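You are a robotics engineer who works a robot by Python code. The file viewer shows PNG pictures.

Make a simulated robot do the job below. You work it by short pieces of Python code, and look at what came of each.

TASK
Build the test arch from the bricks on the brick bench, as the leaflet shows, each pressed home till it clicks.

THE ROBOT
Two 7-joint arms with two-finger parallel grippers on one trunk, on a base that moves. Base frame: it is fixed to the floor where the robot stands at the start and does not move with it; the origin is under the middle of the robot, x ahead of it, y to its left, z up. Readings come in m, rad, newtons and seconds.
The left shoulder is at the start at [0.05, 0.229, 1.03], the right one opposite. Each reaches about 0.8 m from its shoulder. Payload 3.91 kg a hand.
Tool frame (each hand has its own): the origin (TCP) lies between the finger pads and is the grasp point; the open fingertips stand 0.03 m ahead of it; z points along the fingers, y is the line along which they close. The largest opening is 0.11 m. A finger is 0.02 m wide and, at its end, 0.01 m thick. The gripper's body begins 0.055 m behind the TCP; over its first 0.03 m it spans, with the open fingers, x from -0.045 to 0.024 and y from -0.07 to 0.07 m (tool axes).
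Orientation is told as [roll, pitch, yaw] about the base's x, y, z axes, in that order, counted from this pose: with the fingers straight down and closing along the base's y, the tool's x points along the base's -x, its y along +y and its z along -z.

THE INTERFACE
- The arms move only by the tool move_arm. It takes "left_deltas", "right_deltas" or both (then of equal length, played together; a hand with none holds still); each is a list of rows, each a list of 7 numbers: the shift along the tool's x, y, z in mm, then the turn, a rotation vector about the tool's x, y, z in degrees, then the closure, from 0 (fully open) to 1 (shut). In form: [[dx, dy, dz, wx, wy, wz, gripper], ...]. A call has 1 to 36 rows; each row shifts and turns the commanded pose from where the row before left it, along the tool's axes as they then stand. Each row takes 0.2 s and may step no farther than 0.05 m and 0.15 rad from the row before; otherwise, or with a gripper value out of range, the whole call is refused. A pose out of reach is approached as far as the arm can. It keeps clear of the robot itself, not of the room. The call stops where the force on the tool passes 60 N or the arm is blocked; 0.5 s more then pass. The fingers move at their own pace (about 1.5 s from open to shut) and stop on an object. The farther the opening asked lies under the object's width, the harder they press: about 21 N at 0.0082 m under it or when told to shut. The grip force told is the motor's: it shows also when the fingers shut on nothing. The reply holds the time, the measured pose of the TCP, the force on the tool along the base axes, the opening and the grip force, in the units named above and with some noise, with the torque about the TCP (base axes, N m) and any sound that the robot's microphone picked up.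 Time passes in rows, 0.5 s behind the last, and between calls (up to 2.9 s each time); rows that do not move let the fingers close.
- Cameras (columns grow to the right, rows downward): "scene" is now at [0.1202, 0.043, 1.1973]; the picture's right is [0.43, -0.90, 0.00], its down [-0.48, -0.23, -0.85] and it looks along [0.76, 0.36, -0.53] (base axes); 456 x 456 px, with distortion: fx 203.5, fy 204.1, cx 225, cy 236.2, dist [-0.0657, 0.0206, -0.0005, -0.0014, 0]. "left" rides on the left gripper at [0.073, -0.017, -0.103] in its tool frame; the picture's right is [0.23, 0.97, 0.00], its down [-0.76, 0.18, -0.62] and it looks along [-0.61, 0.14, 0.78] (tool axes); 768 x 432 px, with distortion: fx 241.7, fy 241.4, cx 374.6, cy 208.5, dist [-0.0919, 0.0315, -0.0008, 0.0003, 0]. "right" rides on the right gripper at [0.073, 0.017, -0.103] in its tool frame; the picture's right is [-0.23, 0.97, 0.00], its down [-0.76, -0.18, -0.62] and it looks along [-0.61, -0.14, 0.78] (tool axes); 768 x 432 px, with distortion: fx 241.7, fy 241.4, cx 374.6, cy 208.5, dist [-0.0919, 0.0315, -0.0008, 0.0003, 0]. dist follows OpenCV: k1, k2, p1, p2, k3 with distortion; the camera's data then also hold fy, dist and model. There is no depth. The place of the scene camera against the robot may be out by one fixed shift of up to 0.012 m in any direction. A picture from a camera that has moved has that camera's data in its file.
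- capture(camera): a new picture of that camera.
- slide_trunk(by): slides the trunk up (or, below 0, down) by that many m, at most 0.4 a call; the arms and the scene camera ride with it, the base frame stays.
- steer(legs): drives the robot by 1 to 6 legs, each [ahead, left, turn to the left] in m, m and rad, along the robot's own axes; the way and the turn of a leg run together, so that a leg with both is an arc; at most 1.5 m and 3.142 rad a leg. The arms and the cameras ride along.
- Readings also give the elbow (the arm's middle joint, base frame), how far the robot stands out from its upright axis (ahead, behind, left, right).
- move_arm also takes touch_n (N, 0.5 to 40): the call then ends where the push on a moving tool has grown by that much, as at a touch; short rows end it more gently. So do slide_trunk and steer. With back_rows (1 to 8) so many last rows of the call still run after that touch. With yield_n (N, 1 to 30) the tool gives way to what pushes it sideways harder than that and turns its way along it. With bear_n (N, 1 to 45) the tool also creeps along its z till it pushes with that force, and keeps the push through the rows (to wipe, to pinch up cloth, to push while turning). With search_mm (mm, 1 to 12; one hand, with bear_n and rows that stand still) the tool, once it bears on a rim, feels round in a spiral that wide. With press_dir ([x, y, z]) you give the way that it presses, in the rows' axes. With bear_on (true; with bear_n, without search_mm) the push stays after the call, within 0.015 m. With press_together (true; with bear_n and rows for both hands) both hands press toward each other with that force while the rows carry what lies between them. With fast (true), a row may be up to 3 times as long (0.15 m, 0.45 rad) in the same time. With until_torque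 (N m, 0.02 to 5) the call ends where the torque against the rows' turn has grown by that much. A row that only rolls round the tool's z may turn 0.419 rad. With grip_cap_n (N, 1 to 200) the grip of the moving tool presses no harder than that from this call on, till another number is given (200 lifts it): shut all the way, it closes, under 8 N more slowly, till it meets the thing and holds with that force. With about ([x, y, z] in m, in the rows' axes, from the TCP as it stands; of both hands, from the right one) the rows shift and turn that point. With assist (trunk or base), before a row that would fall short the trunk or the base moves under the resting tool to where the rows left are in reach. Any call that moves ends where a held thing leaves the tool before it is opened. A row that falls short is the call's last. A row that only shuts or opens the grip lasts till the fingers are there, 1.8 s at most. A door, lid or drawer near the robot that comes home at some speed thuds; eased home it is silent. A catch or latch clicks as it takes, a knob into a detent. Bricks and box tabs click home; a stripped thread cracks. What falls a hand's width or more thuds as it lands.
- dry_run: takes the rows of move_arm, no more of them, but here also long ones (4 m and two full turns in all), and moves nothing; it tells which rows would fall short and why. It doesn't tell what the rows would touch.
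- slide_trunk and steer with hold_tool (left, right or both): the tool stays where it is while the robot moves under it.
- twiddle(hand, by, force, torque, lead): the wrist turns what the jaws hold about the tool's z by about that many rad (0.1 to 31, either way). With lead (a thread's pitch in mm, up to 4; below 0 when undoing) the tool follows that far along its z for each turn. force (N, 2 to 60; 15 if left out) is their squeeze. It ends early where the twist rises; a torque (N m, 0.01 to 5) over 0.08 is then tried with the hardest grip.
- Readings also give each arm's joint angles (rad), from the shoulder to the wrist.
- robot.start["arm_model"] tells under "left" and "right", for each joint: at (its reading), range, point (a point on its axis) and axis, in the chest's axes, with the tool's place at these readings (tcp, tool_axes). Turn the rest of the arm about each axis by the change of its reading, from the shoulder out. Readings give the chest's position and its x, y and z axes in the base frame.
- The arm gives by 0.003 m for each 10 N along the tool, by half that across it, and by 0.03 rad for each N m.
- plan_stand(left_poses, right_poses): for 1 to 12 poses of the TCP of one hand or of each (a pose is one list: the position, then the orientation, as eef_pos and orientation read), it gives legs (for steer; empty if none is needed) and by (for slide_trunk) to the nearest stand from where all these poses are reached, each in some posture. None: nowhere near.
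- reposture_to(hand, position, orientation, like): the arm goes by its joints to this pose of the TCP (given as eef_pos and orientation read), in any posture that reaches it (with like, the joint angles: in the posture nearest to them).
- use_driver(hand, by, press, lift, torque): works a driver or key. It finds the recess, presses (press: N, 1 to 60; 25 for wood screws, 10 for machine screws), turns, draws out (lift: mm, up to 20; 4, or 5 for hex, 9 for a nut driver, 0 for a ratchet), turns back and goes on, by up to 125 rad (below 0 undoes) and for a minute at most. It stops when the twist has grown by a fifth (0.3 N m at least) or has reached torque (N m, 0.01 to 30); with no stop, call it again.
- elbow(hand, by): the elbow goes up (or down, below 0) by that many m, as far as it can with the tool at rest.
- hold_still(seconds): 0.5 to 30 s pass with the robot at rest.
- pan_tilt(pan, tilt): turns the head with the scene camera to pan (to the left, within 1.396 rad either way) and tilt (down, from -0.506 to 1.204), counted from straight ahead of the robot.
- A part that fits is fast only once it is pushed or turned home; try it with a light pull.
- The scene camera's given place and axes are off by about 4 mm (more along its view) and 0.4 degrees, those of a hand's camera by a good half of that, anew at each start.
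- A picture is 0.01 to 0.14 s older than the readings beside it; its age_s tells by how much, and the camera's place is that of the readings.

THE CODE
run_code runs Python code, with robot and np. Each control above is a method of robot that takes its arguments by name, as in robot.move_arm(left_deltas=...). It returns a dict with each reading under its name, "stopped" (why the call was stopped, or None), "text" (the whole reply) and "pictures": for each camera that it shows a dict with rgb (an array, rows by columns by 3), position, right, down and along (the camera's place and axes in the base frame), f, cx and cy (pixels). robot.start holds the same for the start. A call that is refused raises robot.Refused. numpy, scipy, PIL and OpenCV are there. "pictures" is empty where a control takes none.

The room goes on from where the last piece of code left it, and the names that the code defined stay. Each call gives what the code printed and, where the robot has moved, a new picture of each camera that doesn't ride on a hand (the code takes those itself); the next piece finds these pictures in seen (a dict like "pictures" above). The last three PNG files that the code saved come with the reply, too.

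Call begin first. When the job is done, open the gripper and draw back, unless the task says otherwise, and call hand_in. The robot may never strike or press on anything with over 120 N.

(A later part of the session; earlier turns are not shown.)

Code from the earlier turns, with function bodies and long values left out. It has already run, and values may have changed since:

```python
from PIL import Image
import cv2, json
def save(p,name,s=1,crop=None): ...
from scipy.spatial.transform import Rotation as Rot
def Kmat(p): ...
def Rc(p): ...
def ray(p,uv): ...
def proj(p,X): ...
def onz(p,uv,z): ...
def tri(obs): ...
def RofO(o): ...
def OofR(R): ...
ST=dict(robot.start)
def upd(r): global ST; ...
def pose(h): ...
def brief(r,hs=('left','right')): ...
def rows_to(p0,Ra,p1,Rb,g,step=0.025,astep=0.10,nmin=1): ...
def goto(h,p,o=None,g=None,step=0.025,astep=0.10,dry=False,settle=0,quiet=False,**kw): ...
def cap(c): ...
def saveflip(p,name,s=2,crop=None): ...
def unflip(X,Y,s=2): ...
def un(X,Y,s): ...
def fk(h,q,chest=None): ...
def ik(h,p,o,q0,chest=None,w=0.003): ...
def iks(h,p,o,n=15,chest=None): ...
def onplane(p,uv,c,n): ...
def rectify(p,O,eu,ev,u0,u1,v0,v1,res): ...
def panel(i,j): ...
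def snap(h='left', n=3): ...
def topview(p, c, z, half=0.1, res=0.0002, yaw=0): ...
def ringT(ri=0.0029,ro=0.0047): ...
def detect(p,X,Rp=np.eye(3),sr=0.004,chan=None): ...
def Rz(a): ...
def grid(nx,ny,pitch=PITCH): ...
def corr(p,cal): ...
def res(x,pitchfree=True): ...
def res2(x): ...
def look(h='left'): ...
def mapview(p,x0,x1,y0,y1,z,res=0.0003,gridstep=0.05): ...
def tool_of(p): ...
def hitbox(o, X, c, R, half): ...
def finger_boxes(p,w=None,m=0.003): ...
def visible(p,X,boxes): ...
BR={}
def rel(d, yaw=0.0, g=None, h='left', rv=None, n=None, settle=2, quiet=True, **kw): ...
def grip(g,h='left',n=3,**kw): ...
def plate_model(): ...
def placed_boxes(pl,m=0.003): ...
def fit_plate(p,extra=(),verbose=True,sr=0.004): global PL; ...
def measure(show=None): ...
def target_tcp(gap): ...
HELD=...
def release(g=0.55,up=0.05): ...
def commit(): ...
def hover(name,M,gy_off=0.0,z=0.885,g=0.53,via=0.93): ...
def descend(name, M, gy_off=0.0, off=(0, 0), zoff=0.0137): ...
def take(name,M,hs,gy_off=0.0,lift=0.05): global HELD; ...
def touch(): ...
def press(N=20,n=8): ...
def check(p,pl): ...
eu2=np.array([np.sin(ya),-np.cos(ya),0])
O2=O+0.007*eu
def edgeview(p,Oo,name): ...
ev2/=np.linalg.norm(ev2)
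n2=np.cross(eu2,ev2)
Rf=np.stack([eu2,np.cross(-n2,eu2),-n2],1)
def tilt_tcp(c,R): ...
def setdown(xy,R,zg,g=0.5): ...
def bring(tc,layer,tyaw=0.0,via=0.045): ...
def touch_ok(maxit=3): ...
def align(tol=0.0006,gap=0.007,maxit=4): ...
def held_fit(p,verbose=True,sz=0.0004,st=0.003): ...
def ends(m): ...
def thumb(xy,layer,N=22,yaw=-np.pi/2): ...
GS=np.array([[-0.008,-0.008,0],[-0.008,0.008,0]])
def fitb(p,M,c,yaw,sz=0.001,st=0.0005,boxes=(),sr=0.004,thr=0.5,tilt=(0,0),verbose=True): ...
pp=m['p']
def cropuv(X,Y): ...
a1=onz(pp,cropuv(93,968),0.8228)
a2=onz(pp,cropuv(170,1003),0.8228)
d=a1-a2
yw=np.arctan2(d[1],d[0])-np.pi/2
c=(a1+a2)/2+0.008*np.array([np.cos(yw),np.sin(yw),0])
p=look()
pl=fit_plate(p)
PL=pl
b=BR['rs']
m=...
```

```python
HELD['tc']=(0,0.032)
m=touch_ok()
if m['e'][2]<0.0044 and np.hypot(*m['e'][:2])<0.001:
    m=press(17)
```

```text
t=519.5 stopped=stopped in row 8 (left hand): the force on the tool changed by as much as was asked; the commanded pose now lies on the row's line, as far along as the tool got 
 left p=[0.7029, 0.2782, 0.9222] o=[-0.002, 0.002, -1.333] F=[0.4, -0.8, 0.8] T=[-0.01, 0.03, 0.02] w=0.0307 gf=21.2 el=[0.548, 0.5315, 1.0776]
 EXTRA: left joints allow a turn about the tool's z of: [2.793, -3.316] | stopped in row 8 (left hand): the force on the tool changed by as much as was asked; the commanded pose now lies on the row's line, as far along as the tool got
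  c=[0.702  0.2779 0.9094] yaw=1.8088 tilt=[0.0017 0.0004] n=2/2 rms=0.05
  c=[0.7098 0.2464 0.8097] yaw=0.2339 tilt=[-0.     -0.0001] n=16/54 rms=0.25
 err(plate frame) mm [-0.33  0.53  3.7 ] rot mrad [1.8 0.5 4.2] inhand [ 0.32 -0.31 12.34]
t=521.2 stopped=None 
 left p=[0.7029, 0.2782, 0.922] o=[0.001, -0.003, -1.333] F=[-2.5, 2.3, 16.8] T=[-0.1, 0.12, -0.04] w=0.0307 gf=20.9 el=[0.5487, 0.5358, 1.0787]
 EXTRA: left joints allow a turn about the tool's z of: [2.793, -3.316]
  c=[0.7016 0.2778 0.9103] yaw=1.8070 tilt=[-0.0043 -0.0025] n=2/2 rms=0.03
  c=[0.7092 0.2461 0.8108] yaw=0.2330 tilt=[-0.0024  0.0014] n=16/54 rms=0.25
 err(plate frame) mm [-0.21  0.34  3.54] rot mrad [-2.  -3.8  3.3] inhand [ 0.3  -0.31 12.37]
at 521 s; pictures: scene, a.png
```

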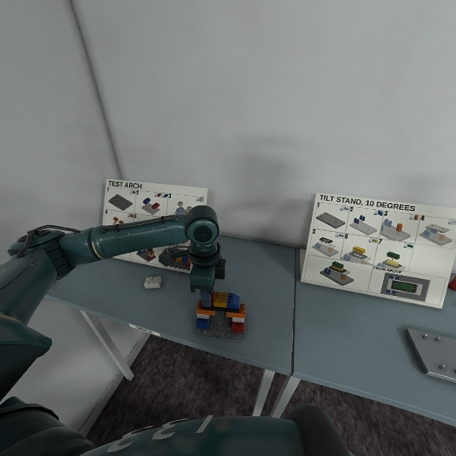

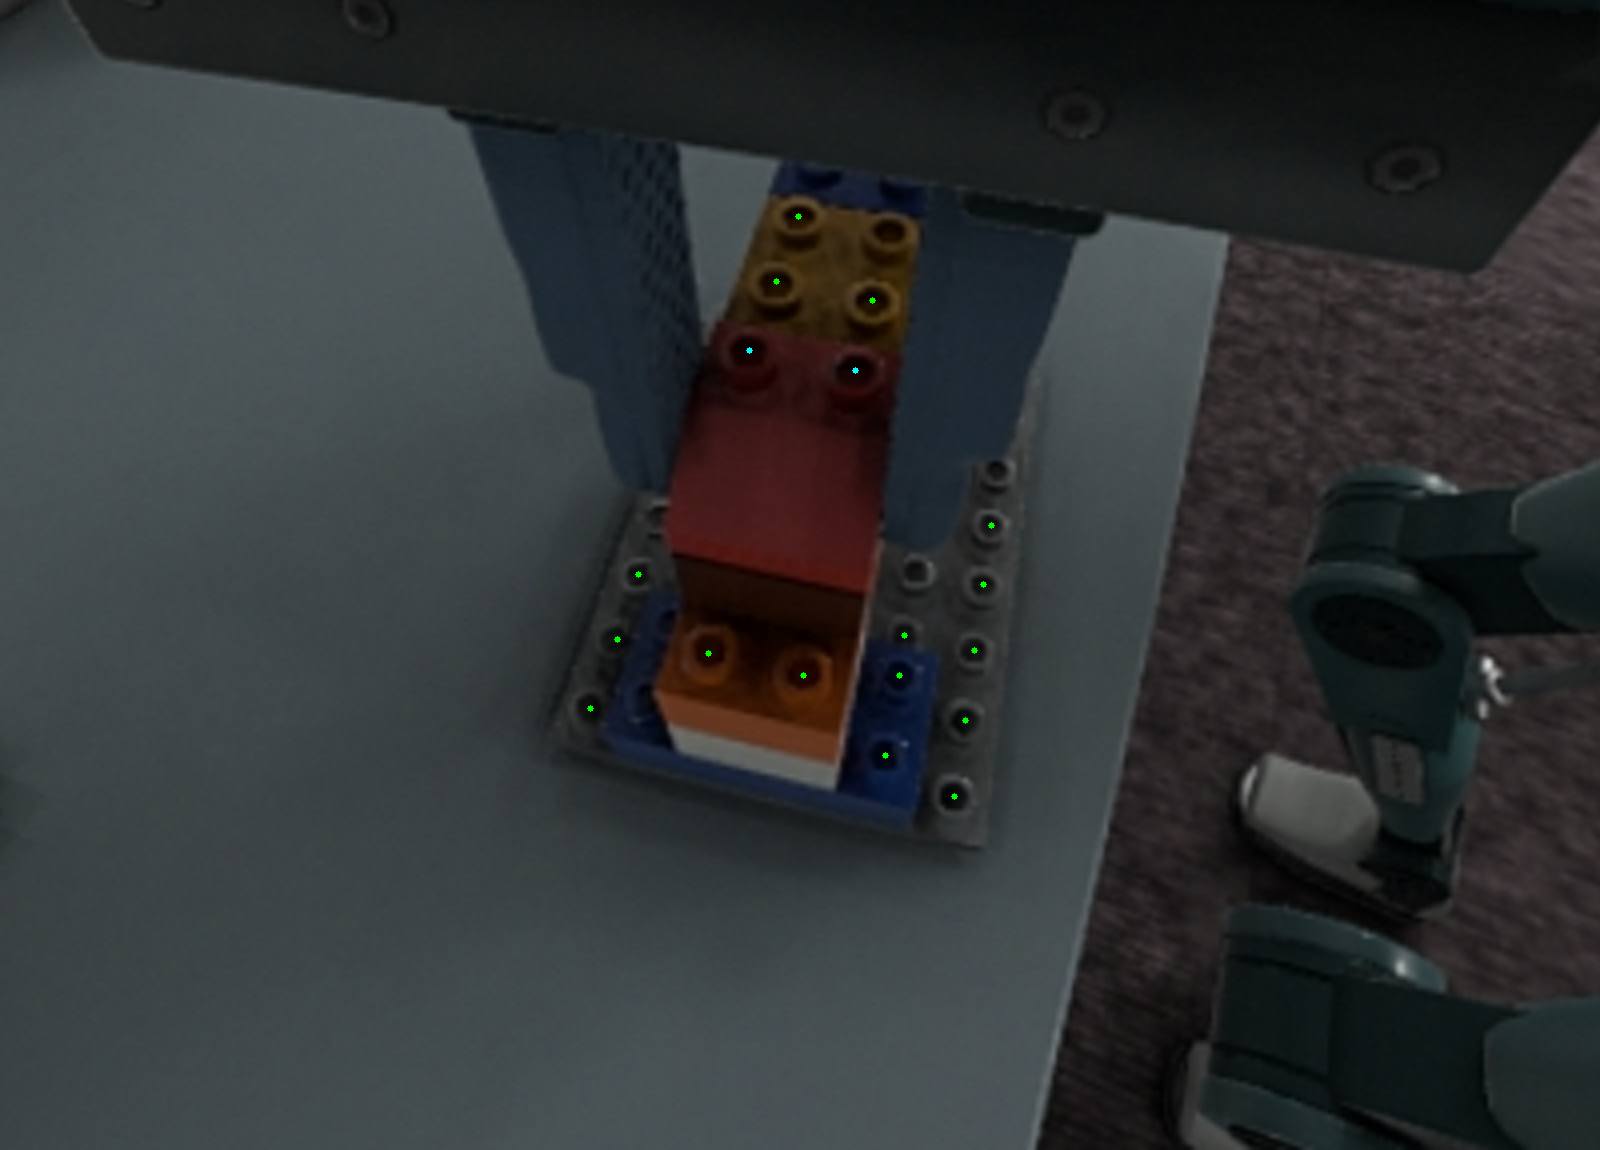

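```python
m=press(22)
```

```text
t=523.1 stopped=None 
 left p=[0.7029, 0.2782, 0.922] o=[0.001, -0.003, -1.333] F=[-2.6, 4.1, 20.7] T=[-0.07, 0.14, -0.05] w=0.0307 gf=20.8 el=[0.5487, 0.5358, 1.0787]
 EXTRA: left joints allow a turn about the tool's z of: [2.793, -3.316]
  c=[0.7018 0.2777 0.9103] yaw=1.8070 tilt=[-0.0041 -0.0026] n=2/2 rms=0.02
  c=[0.7093 0.246  0.8107] yaw=0.2328 tilt=[-0.0022  0.0018] n=16/54 rms=0.27
 err(plate frame) mm [-0.15  0.34  3.59] rot mrad [-1.9 -4.4  3.5] inhand [ 0.27 -0.25 12.41]
at 523 s; pictures: scene, a.png
```

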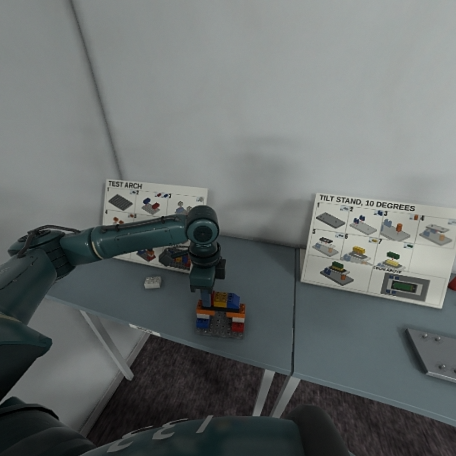

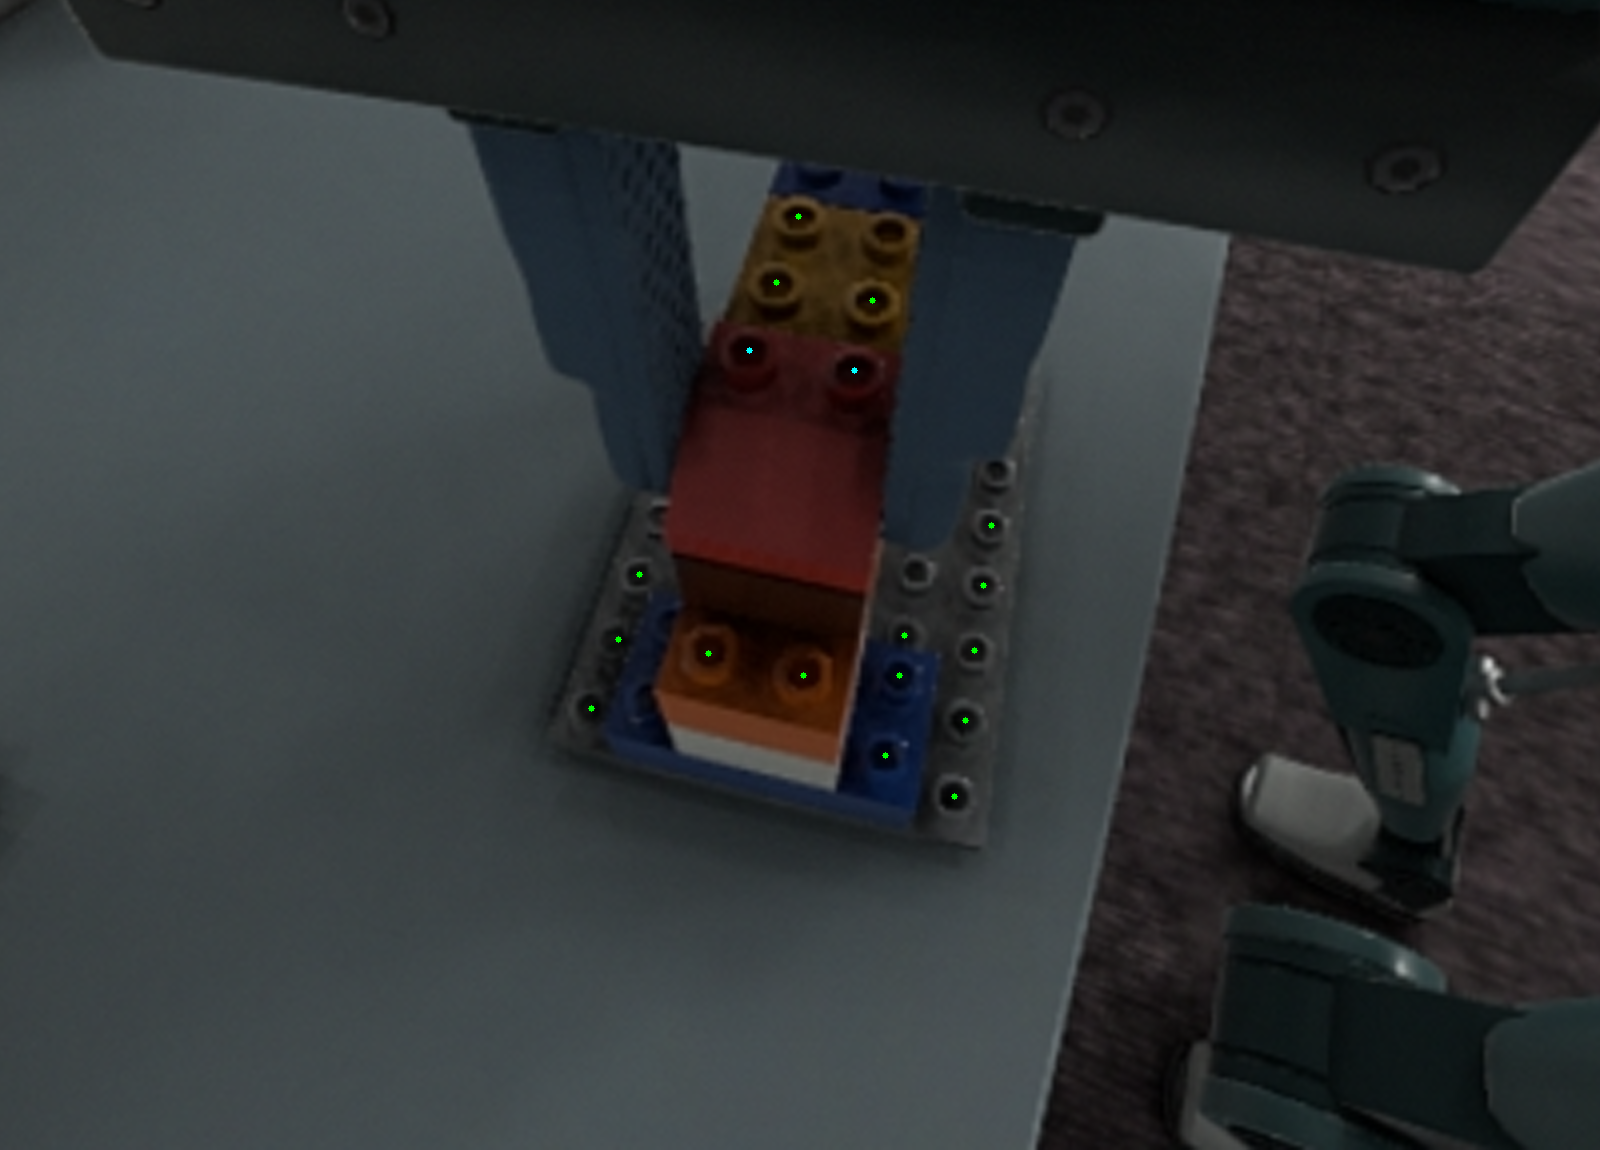

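```python
rel([-0.0004,0.0005,0.008],settle=3,quiet=False);m=measure()
ey=Rz(PL['yaw'])@np.array([0,1.,0]);ex=Rz(PL['yaw'])@np.array([1.,0,0])
if m['e'][2]<0.0045:
    rel([0,0,0.0055-m['e'][2]+0.0005],settle=3,quiet=False);m=measure()
rel(-ey*(m['e'][1]+0.0008)-ex*m['e'][0]*0.7,settle=3);m=measure('a.png')
```

```text
t=524.0 stopped=None 
 left p=[0.7029, 0.2783, 0.9221] o=[0.003, -0.001, -1.333] F=[2.0, -0.5, 3.0] T=[-0.04, -0.02, 0.01] w=0.0307 gf=21.1 el=[0.5487, 0.5358, 1.0787]
 EXTRA: left joints allow a turn about the tool's z of: [2.793, -3.316]
  c=[0.7013 0.2773 0.9089] yaw=1.8082 tilt=[ 0.0003 -0.0031] n=2/2 rms=0.01
  c=[0.7091 0.2458 0.8094] yaw=0.2331 tilt=[0.0006 0.001 ] n=16/54 rms=0.28
 err(plate frame) mm [-0.29  0.53  3.48] rot mrad [-0.3 -4.   4.4] inhand [ 0.26 -0.29 12.41]
t=524.9 stopped=None 
 left p=[0.7001, 0.2786, 0.9218] o=[-0.002, 0.002, -1.334] F=[-0.4, 0.0, 0.3] T=[-0.02, 0.02, -0.04] w=0.0307 gf=21.1 el=[0.5496, 0.5344, 1.0789]
 EXTRA: left joints allow a turn about the tool's z of: [2.793, -3.316]
  c=[0.7006 0.2777 0.9096] yaw=1.8095 tilt=[0.0007 0.0015] n=2/2 rms=0.02
  c=[0.7091 0.2456 0.8101] yaw=0.2421 tilt=[-0.002  0.001] n=15/54 rms=0.21
 err(plate frame) mm [-0.67  1.14  3.61] rot mrad [ 2.7  0.5 -3.4] inhand [ 0.3  -0.29 12.38]
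  c=[0.7015 0.2764 0.9096] yaw=1.8074 tilt=[0.0014 0.0025] n=2/2 rms=0.03
  c=[0.7081 0.2461 0.8101] yaw=0.2407 tilt=[-0.0016  0.0004] n=12/54 rms=0.17
 err(plate frame) mm [ 0.7 -1.1  3.5] rot mrad [ 3.   2.2 -3.8] inhand [ 0.25 -0.29 12.43]
at 526 s; pictures: scene, a.png
```

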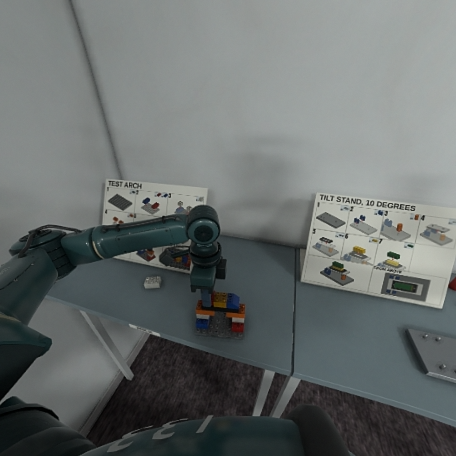

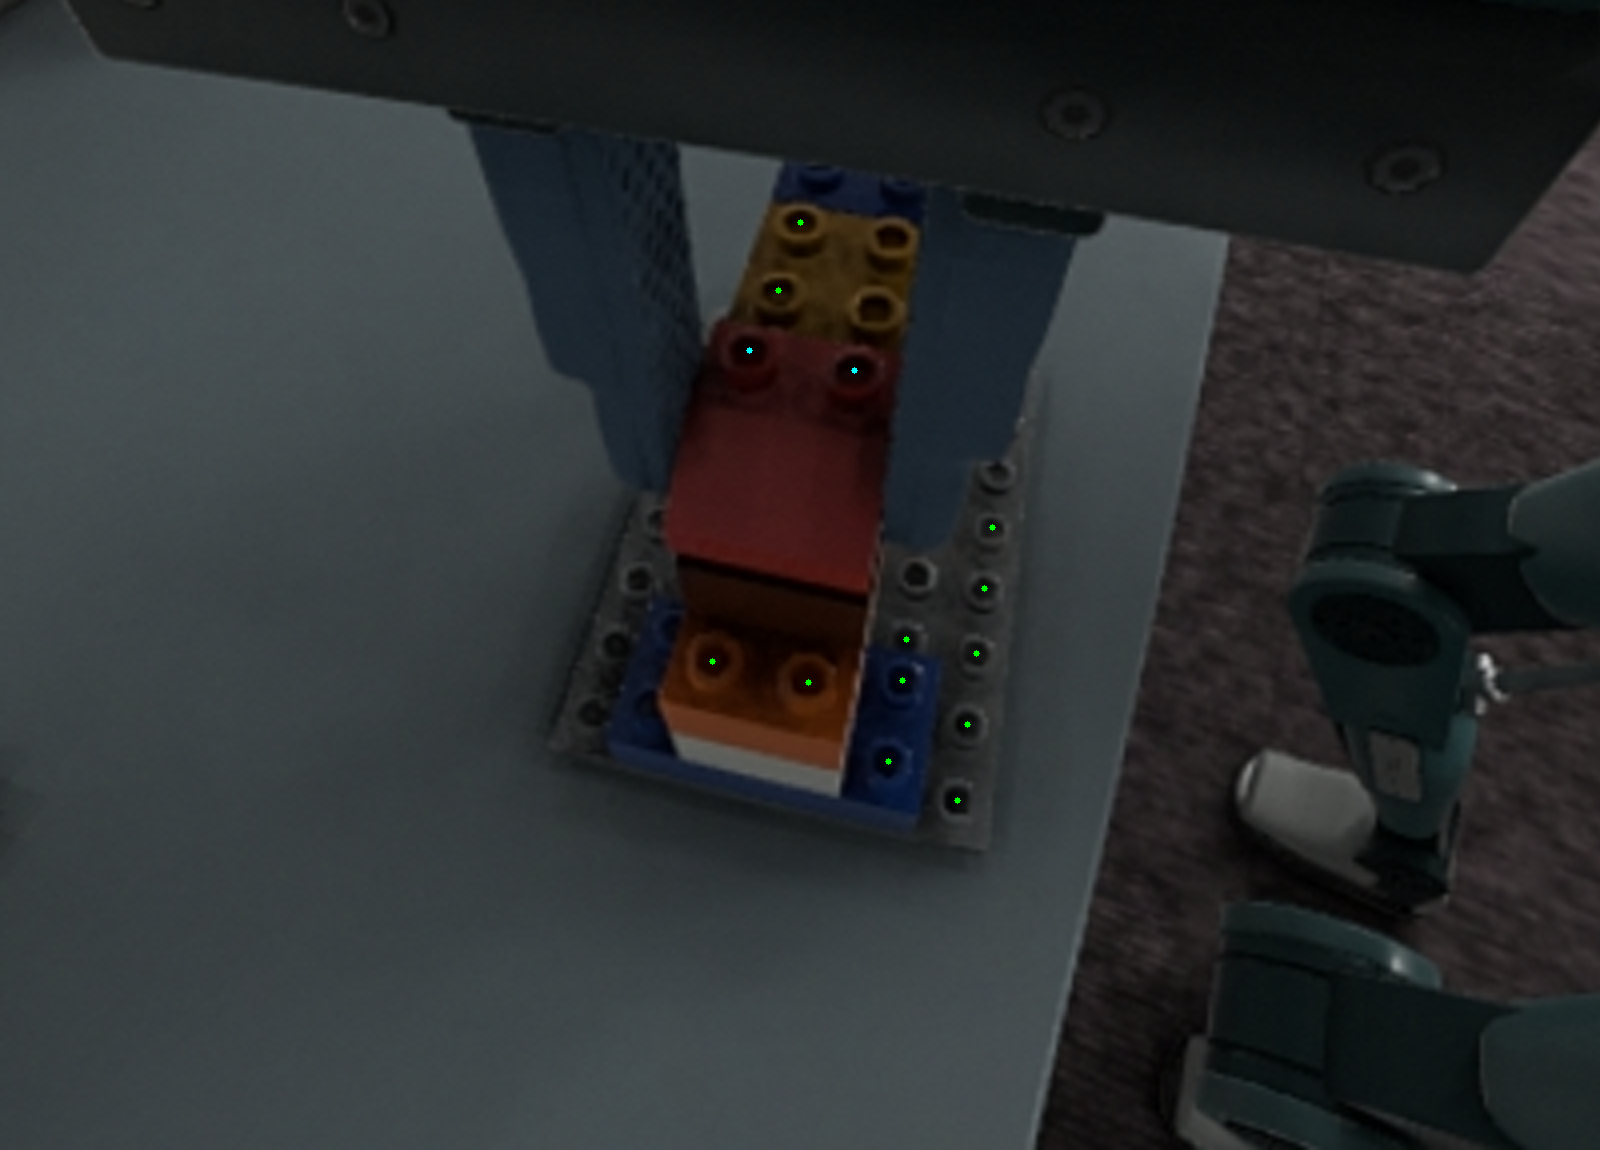

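```python
PL=m['pl']
HELD['off']=np.array([0.001,-0.0004,0.0113])
_hf=held_fit
def held_fit(p,verbose=True,sz=0.0001,st=0.003): return _hf(p,verbose,sz,st)
m=measure()
for it in range(3):
    if abs(m['e'][0])<0.0004 and abs(m['e'][1])<0.0005: break
    rel(-ex*m['e'][0]*0.8-ey*(m['e'][1]+0.0002)*0.6+[0,0,0.0005],settle=3);m=measure()
m=touch()
```

```text
c=[0.7012 0.2771 0.9107] yaw=1.8074 tilt=[0.0014 0.0026] n=2/2 rms=0.12
  c=[0.7081 0.2459 0.8097] yaw=0.2402 tilt=[-0.002   0.0022] n=14/54 rms=0.20
 err(plate frame) mm [ 0.47 -0.1   5.05] rot mrad [ 3.3  0.4 -3.2] inhand [ 1.06 -0.47 11.31]
  c=[0.7012 0.2773 0.9106] yaw=1.8076 tilt=[0.0013 0.0027] n=2/2 rms=0.10
  c=[0.7081 0.246  0.8098] yaw=0.2402 tilt=[-0.0028  0.0019] n=14/54 rms=0.19
 err(plate frame) mm [ 0.45 -0.07  4.89] rot mrad [ 4.1  0.8 -3.1] inhand [ 1.08 -0.46 11.31]
  c=[0.7009 0.2764 0.9122] yaw=1.8086 tilt=[0.0006 0.0012] n=2/2 rms=0.11
  c=[0.7089 0.2453 0.8104] yaw=0.2413 tilt=[-0.0016  0.0004] n=16/54 rms=0.24
 err(plate frame) mm [-0.47 -0.    5.89] rot mrad [ 2.2  0.7 -3.2] inhand [ 1.12 -0.44 11.31]
  c=[0.7015 0.2774 0.9129] yaw=1.8082 tilt=[0.0001 0.0021] n=2/2 rms=0.11
  c=[0.7093 0.2465 0.8111] yaw=0.2391 tilt=[-0.0015  0.0008] n=16/54 rms=0.23
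 err(plate frame) mm [-0.41 -0.16  5.81] rot mrad [ 1.6  1.2 -1.3] inhand [ 1.13 -0.44 11.31]
t=530.4 stopped=stopped in row 7 (left hand): the force on the tool changed by as much as was asked; the commanded pose now lies on the row's line, as far along as the tool got 
 left p=[0.7024, 0.2755, 0.9201] o=[-0.001, 0.002, -1.334] F=[0.7, -0.4, 0.7] T=[0.02, -0.02, 0.02] w=0.0307 gf=20.7 el=[0.5504, 0.5337, 1.0788]
 EXTRA: left joints allow a turn about the tool's z of: [2.793, -3.316] | stopped in row 7 (left hand): the force on the tool changed by as much as was asked; the commanded pose now lies on the row's line, as far along as the tool got
  c=[0.702  0.2765 0.9087] yaw=1.8068 tilt=[0.0031 0.0017] n=2/2 rms=0.12
  c=[0.7094 0.2454 0.809 ] yaw=0.2340 tilt=[0.0004 0.0015] n=16/54 rms=0.24
 err(plate frame) mm [-0.09  0.16  3.69] rot mrad [2.6 0.1 2.3] inhand [ 1.07 -0.46 11.31]
at 530 s; pictures: scene, a.png
```

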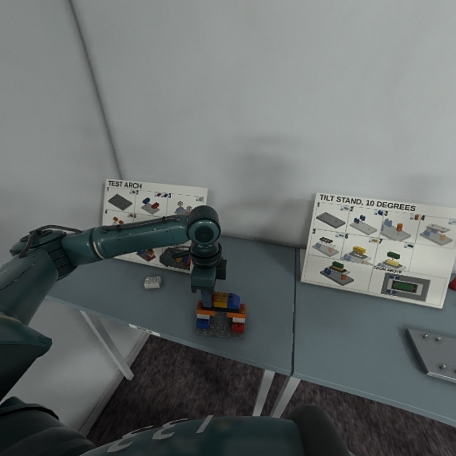

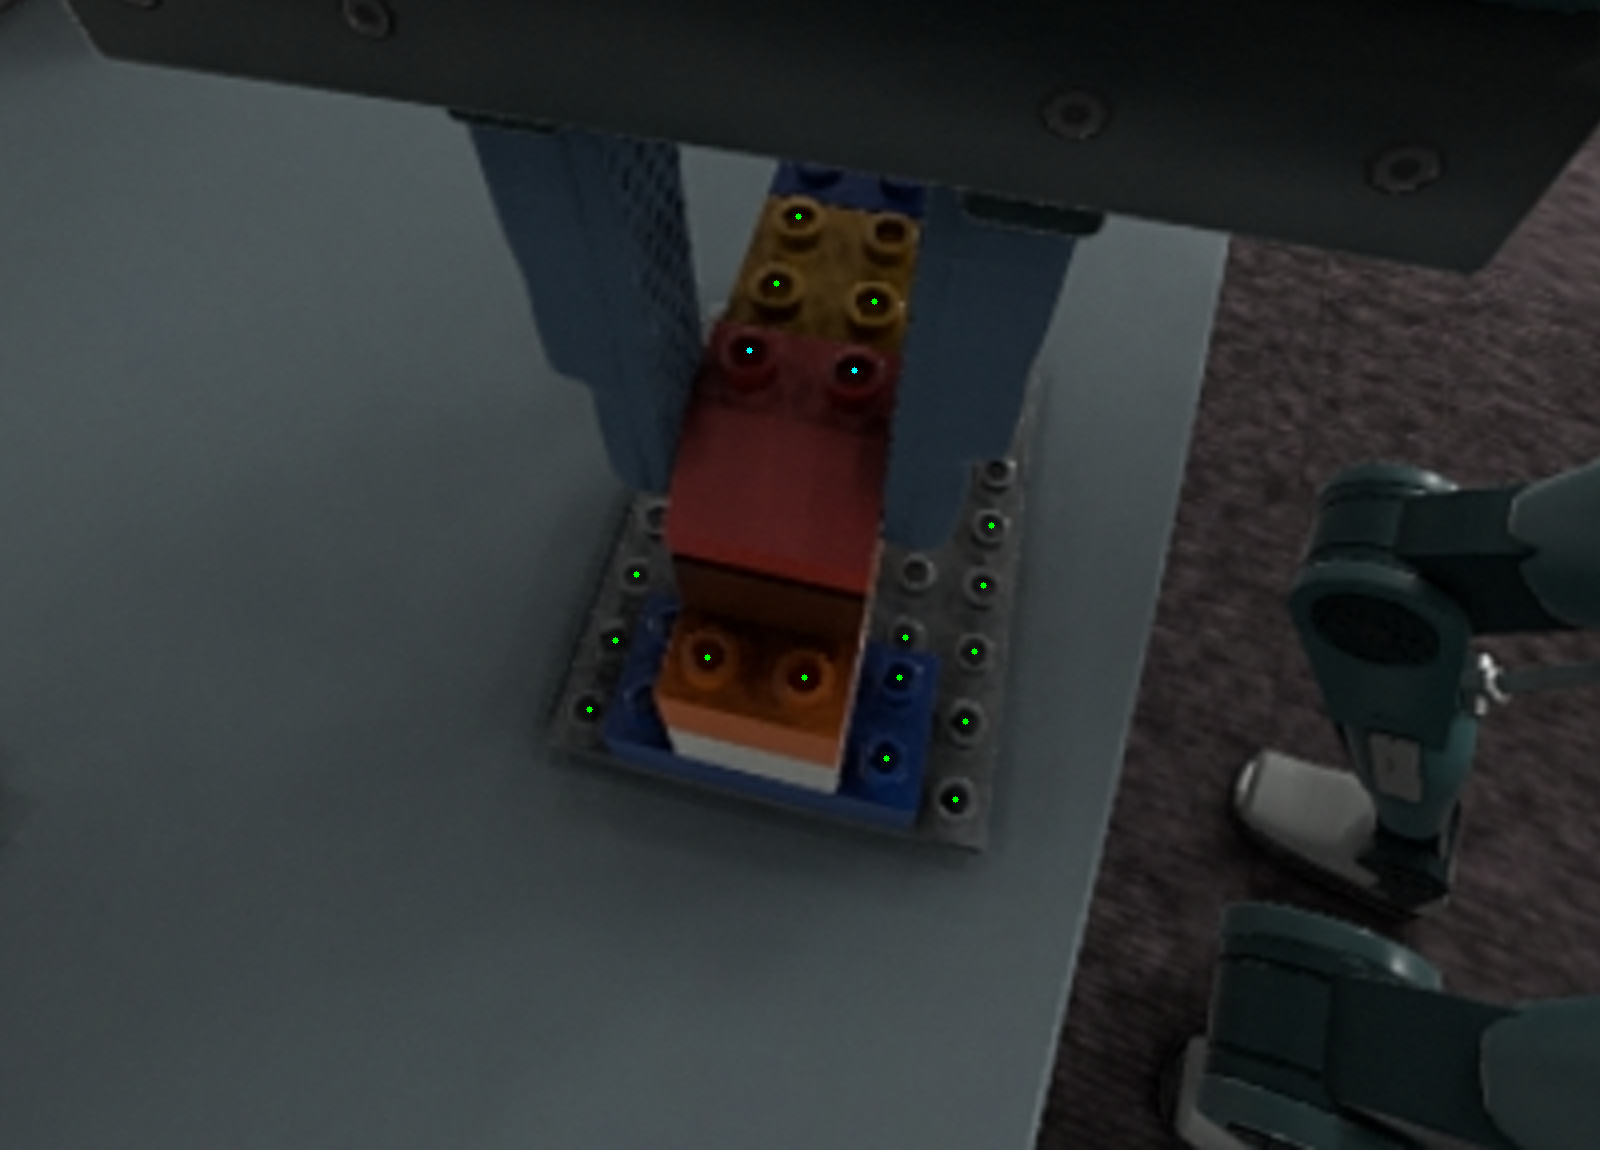

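```python
PL=m['pl'];m=press(18)
```

```text
t=532.2 stopped=None 
 left p=[0.7011, 0.275, 0.9184] o=[0.004, 0.002, -1.334] F=[-2.9, 1.1, 19.2] T=[0.08, 0.2, -0.02] w=0.0307 gf=20.5 el=[0.5502, 0.5342, 1.0746]
 EXTRA: left joints allow a turn about the tool's z of: [2.793, -3.316] | heard: click
  c=[0.7013 0.2753 0.9066] yaw=1.8082 tilt=[ 0.0011 -0.0022] n=2/2 rms=0.16
  c=[0.7089 0.2439 0.8105] yaw=0.2362 tilt=[-0.0032  0.0006] n=14/54 rms=0.24
 err(plate frame) mm [-0.09  0.12  0.17] rot mrad [ 4.3 -3.   1.1] inhand [ 1.16 -0.49 11.31]
at 532 s; pictures: scene, a.png
```

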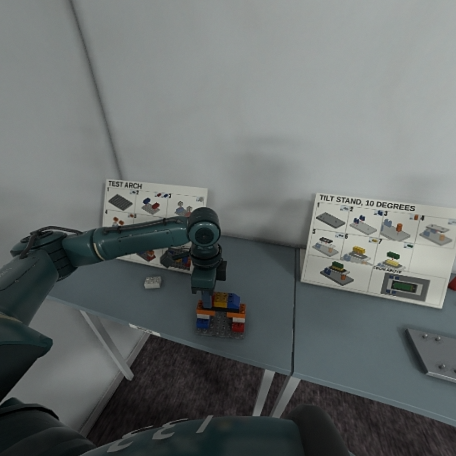

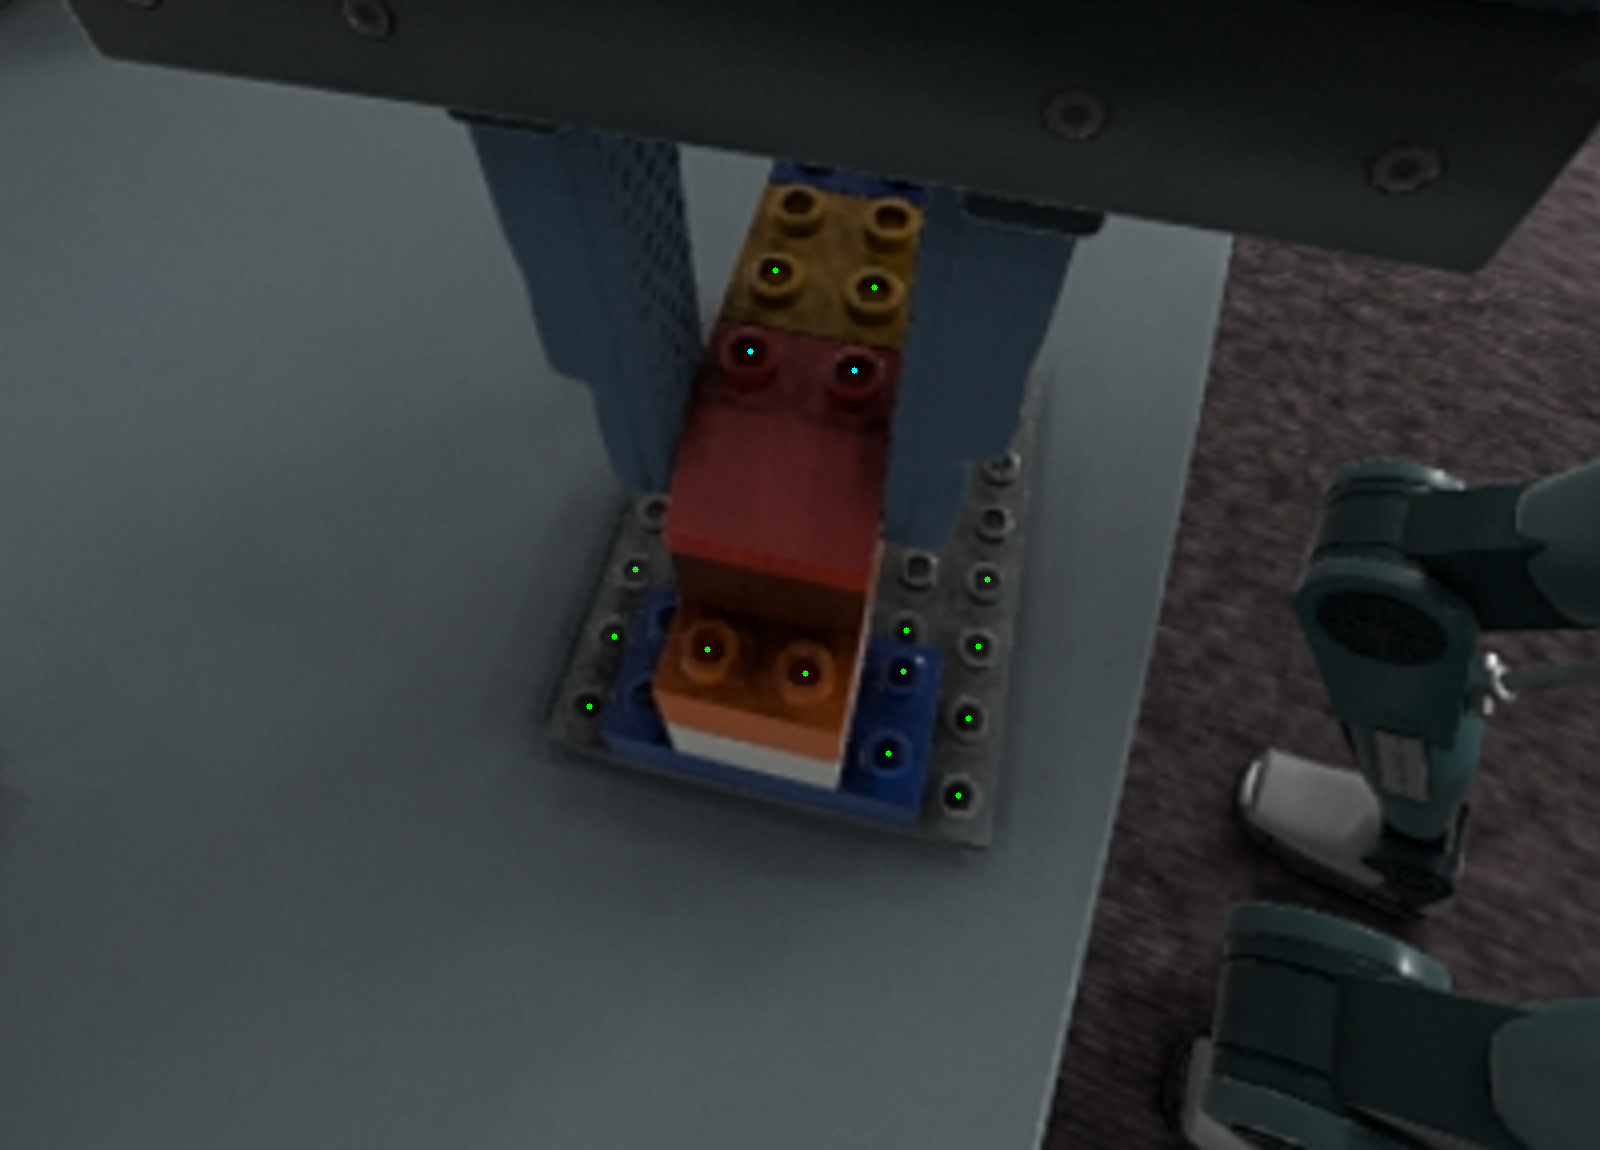

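```python
PL=m['pl'];release();commit()
goto('left',[0.69,0.24,0.985],[0,0,0.235],g=0.0,settle=3,quiet=True,astep=0.14)
p=look();pl=fit_plate(p);PL=pl;check(p,pl);saveflip(p,'a.png',2)
goto('left',[0.74,0.50,1.03],[0,-0.6,0.2],quiet=True)
goto('left',[0.78,0.66,1.02],[0,-0.7,0.3],settle=2);print(ST['left_joint angles'])
G1=look();saveflip(G1,'b.png',2)
```

```text
F [-2.69  1.31 18.88]
t=533.4 stopped=None 
 left p=[0.7011, 0.2749, 0.9184] o=[0.004, 0.002, -1.334] F=[0.9, -1.0, 7.4] T=[0.06, 0.01, 0.01] w=0.0307 gf=21.0 el=[0.5502, 0.5342, 1.0746]
 EXTRA: left joints allow a turn about the tool's z of: [2.793, -3.316]
t=535.0 stopped=None 
 left p=[0.7011, 0.2752, 0.9186] o=[0.004, 0.002, -1.334] F=[0.0, -0.1, -0.4] T=[-0.02, -0.02, -0.01] w=0.0497 gf=0.1 el=[0.5502, 0.5342, 1.0746]
 EXTRA: left joints allow a turn about the tool's z of: [2.793, -3.316]
  c=[0.7092 0.2439 0.8098] yaw=0.2370 tilt=[-0.0044  0.0082] n=27/52 rms=0.22
red n 2 height err mm -0.41 rms px 0.03
blue n 2 height err mm -1.41 rms px 0.18
orA n 1 height err mm 0.10 rms px 0.17
yellow n 4 height err mm 0.17 rms px 0.10
bs n 2 height err mm 0.15 rms px 0.12
rs n 2 height err mm 0.23 rms px 0.23
t=544.1 stopped=None 
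 left p=[0.7796, 0.6591, 1.0194] o=[-0.004, -0.701, 0.304] F=[-0.3, 0.9, 0.6] T=[-0.04, 0.0, 0.0] w=0.1097 gf=0.2 el=[0.3622, 0.6278, 1.1457]
 EXTRA: left joints allow a turn about the tool's z of: [3.316, -2.443]
[1.244, 1.562, -1.187, 1.646, 1.278, -0.984, 0.468]
at 544 s; pictures: scene, a.png, b.png
```

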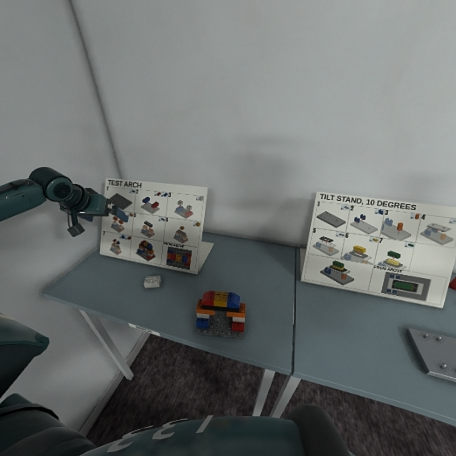

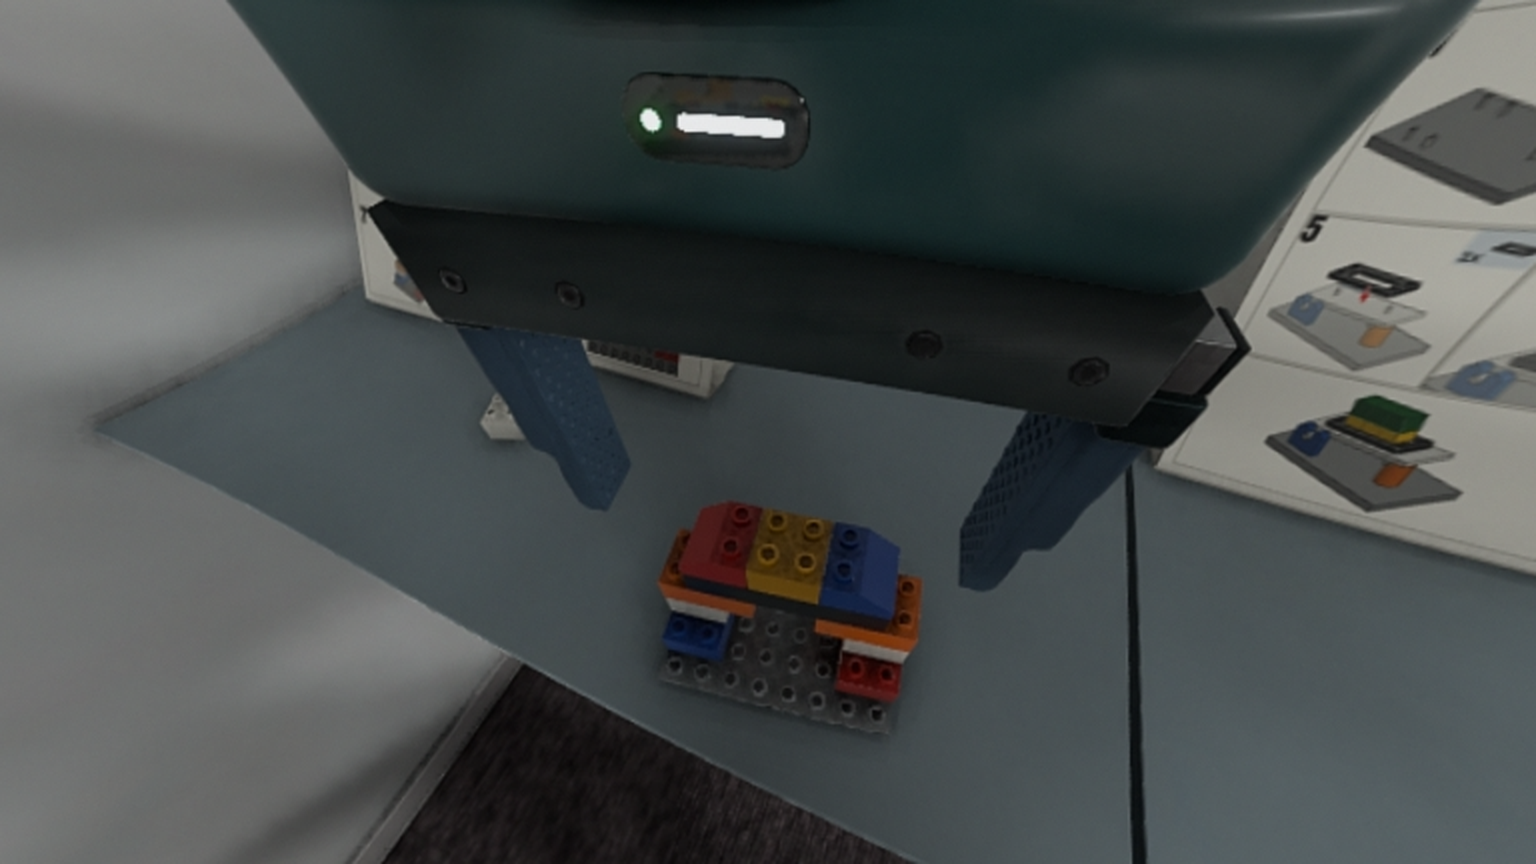

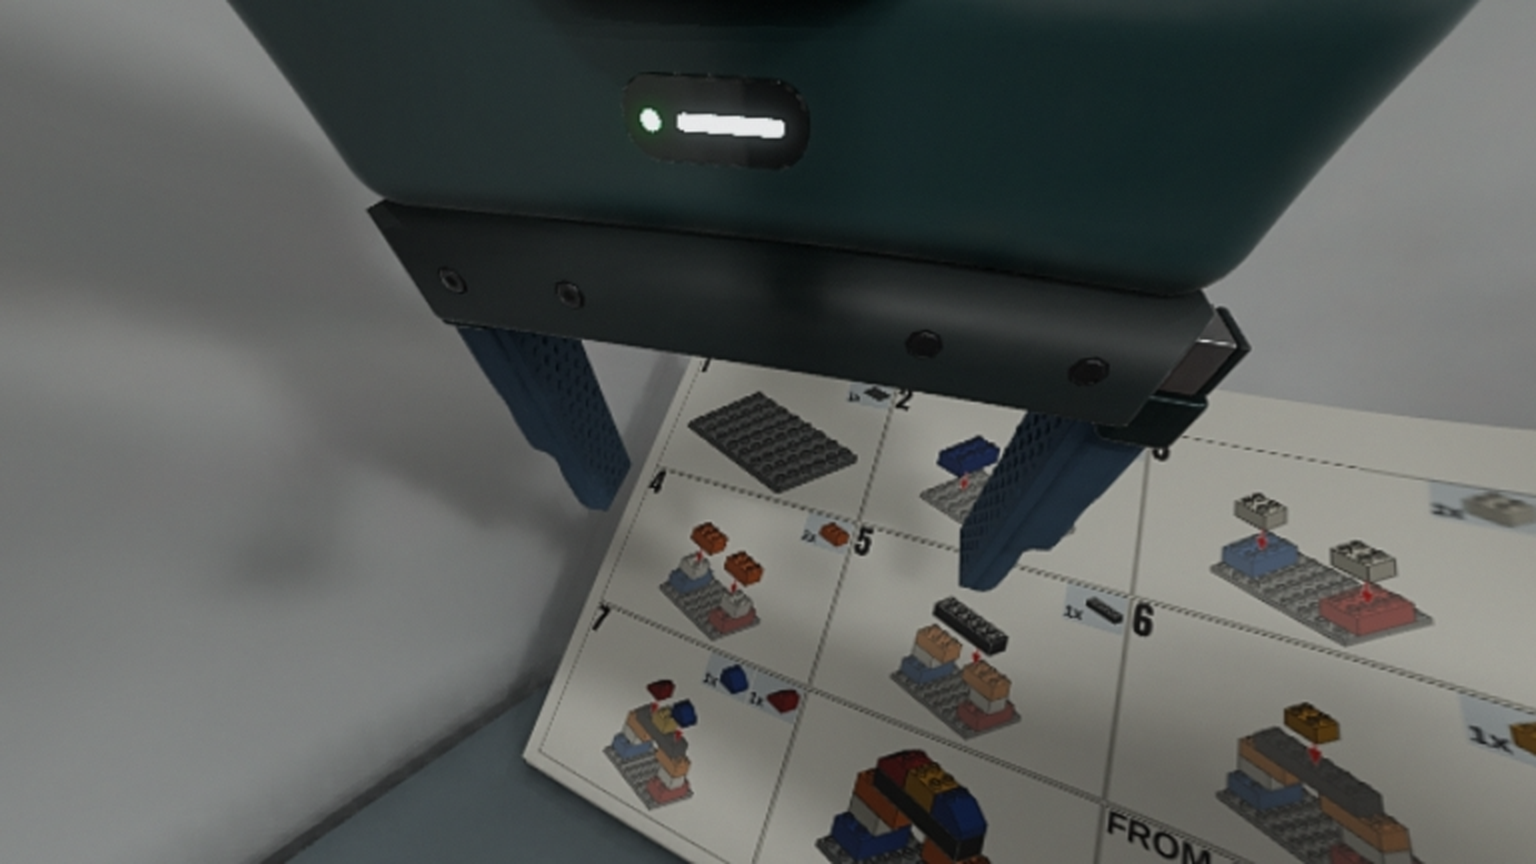

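```python
BLn=onz(G1,unflip(522,756),0.804);print('BL',BLn,'pred',O2-0.315*eu2)
for uv in [(535,690),(290,860),(530,678),(262,860)]: print(onz(G1,unflip(*uv),0.8))
for uv in [(594,603),(657,466),(697,358),(752,860),(1103,803),(1130,596)]:
    X=onplane(G1,unflip(*uv),BLn,n2);print(np.round([(X-BLn)@eu2,(X-BLn)@ev2],4))
Ledge=BLn+0.172*ev2;print(Ledge)
wall_y=lambda x:0.8805-0.067*(1.0857-x)
print('gap',wall_y(Ledge[0])-Ledge[1])
q=np.array(ST['left_joint angles'])
for a in (0,0.2,0.3,0.4):
    Ra_=Rot.from_rotvec(a*ev2).as_matrix()@Rf
    t=Ledge-0.022*eu2+0.010*n2-Ra_@np.array([0,0,0.0])
    qq,e,m_=ik('left',t,Ra_,q);pts=fk('left',qq)[2]
    cs=[t+Ra_@np.array(v) for v in [(-0.01,0.06,0.03),(-0.01,-0.06,0.03),(-0.045,0.07,-0.055),(-0.045,-0.07,-0.055),(-0.045,0.07,-0.12),(-0.045,-0.07,-0.12),(-0.06,0,-0.19)]]
    print(a,np.round(qq,2),round(e,4),round(m_,2),'elbow',pts[3],'clear',np.round([wall_y(c[0])-c[1] for c in cs],3),Ra_[:,2])
```

```text
BL [0.8062 0.805  0.804 ] pred [0.8127 0.8077 0.806 ]
[0.8456 0.8478 0.8   ]
[0.7224 0.8386 0.8   ]
[0.8506 0.8602 0.8   ]
[0.7173 0.8478 0.8   ]
[0.0058 0.0912]
[0.0097 0.1812]
[0.0049 0.2603]
[0.1413 0.015 ]
[0.2735 0.0959]
[0.2723 0.1821]
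[0.8911 0.8112 0.9535]
gap 0.05624384517841596
0 [ 1.22  0.93 -0.34  0.13  1.58 -0.85  0.34] 0.0648 0.1 elbow [0.525  0.563  1.1002] clear [ 0.024  0.024 -0.01  -0.011 -0.01  -0.01  -0.025] [ 0.8666  0.0634 -0.495 ]
0.2 [ 1.13  0.82  0.41  0.28  0.73 -0.74  0.49] 0.0001 0.24 elbow [0.5332 0.5506 1.0763] clear [0.018 0.018 0.002 0.001 0.015 0.014 0.014] [ 0.8348  0.2603 -0.4851]
0.3 [ 0.95  0.81  0.25  0.52  0.76 -0.69  0.78] 0.0 0.48 elbow [0.5212 0.5465 1.0406] clear [0.016 0.015 0.008 0.008 0.028 0.027 0.034] [ 0.8063  0.3553 -0.4728]
0.4 [ 0.89  0.74  0.37  0.63  0.5  -0.67  0.93] 0.0 0.6 elbow [0.5251 0.5333 1.0214] clear [0.013 0.013 0.015 0.014 0.04  0.04  0.054] [ 0.7698  0.4468 -0.4559]
at 544 s; pictures: none, as the robot has not moved
```

```python
RL=Rot.from_rotvec(0.4*ev2).as_matrix()@Rf
tL=Ledge-0.016*eu2+0.010*n2
goto('left',[0.76,0.66,1.03],RL,astep=0.12,quiet=True);print(ST['left_joint angles'],ST['left_elbow'])
goto('left',tL-0.06*RL[:,2],RL,dry=True)
goto('left',tL-0.06*RL[:,2],RL,step=0.006,touch_n=3,settle=2)
G2=look()
im=rectify(G2,BLn,eu2,ev2,-0.1,0.2,-0.02,0.33,0.0004).copy();cv2.line(im,(250,0),(250,900),(0,255,0),1);Image.fromarray(im).save('b.png')
Image.fromarray(G2['rgb']).resize((1536,864),Image.LANCZOS).rotate(-90,expand=True).save('a.png')
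```

```text
[1.232, 1.702, -1.365, 1.944, 0.52, -0.805, 2.642] [0.3209, 0.6261, 1.1575]
every row is in reach
t=554.4 stopped=None 
 left p=[0.8335, 0.8001, 0.9852] o=[-1.091, -0.197, 1.992] F=[-0.5, 0.4, -0.2] T=[-0.05, 0.03, -0.01] w=0.1097 gf=0.0 el=[0.4074, 0.6175, 1.1289]
 EXTRA: left joints allow a turn about the tool's z of: [5.585, -0.873]
at 554 s; pictures: scene, b.png, a.png
```

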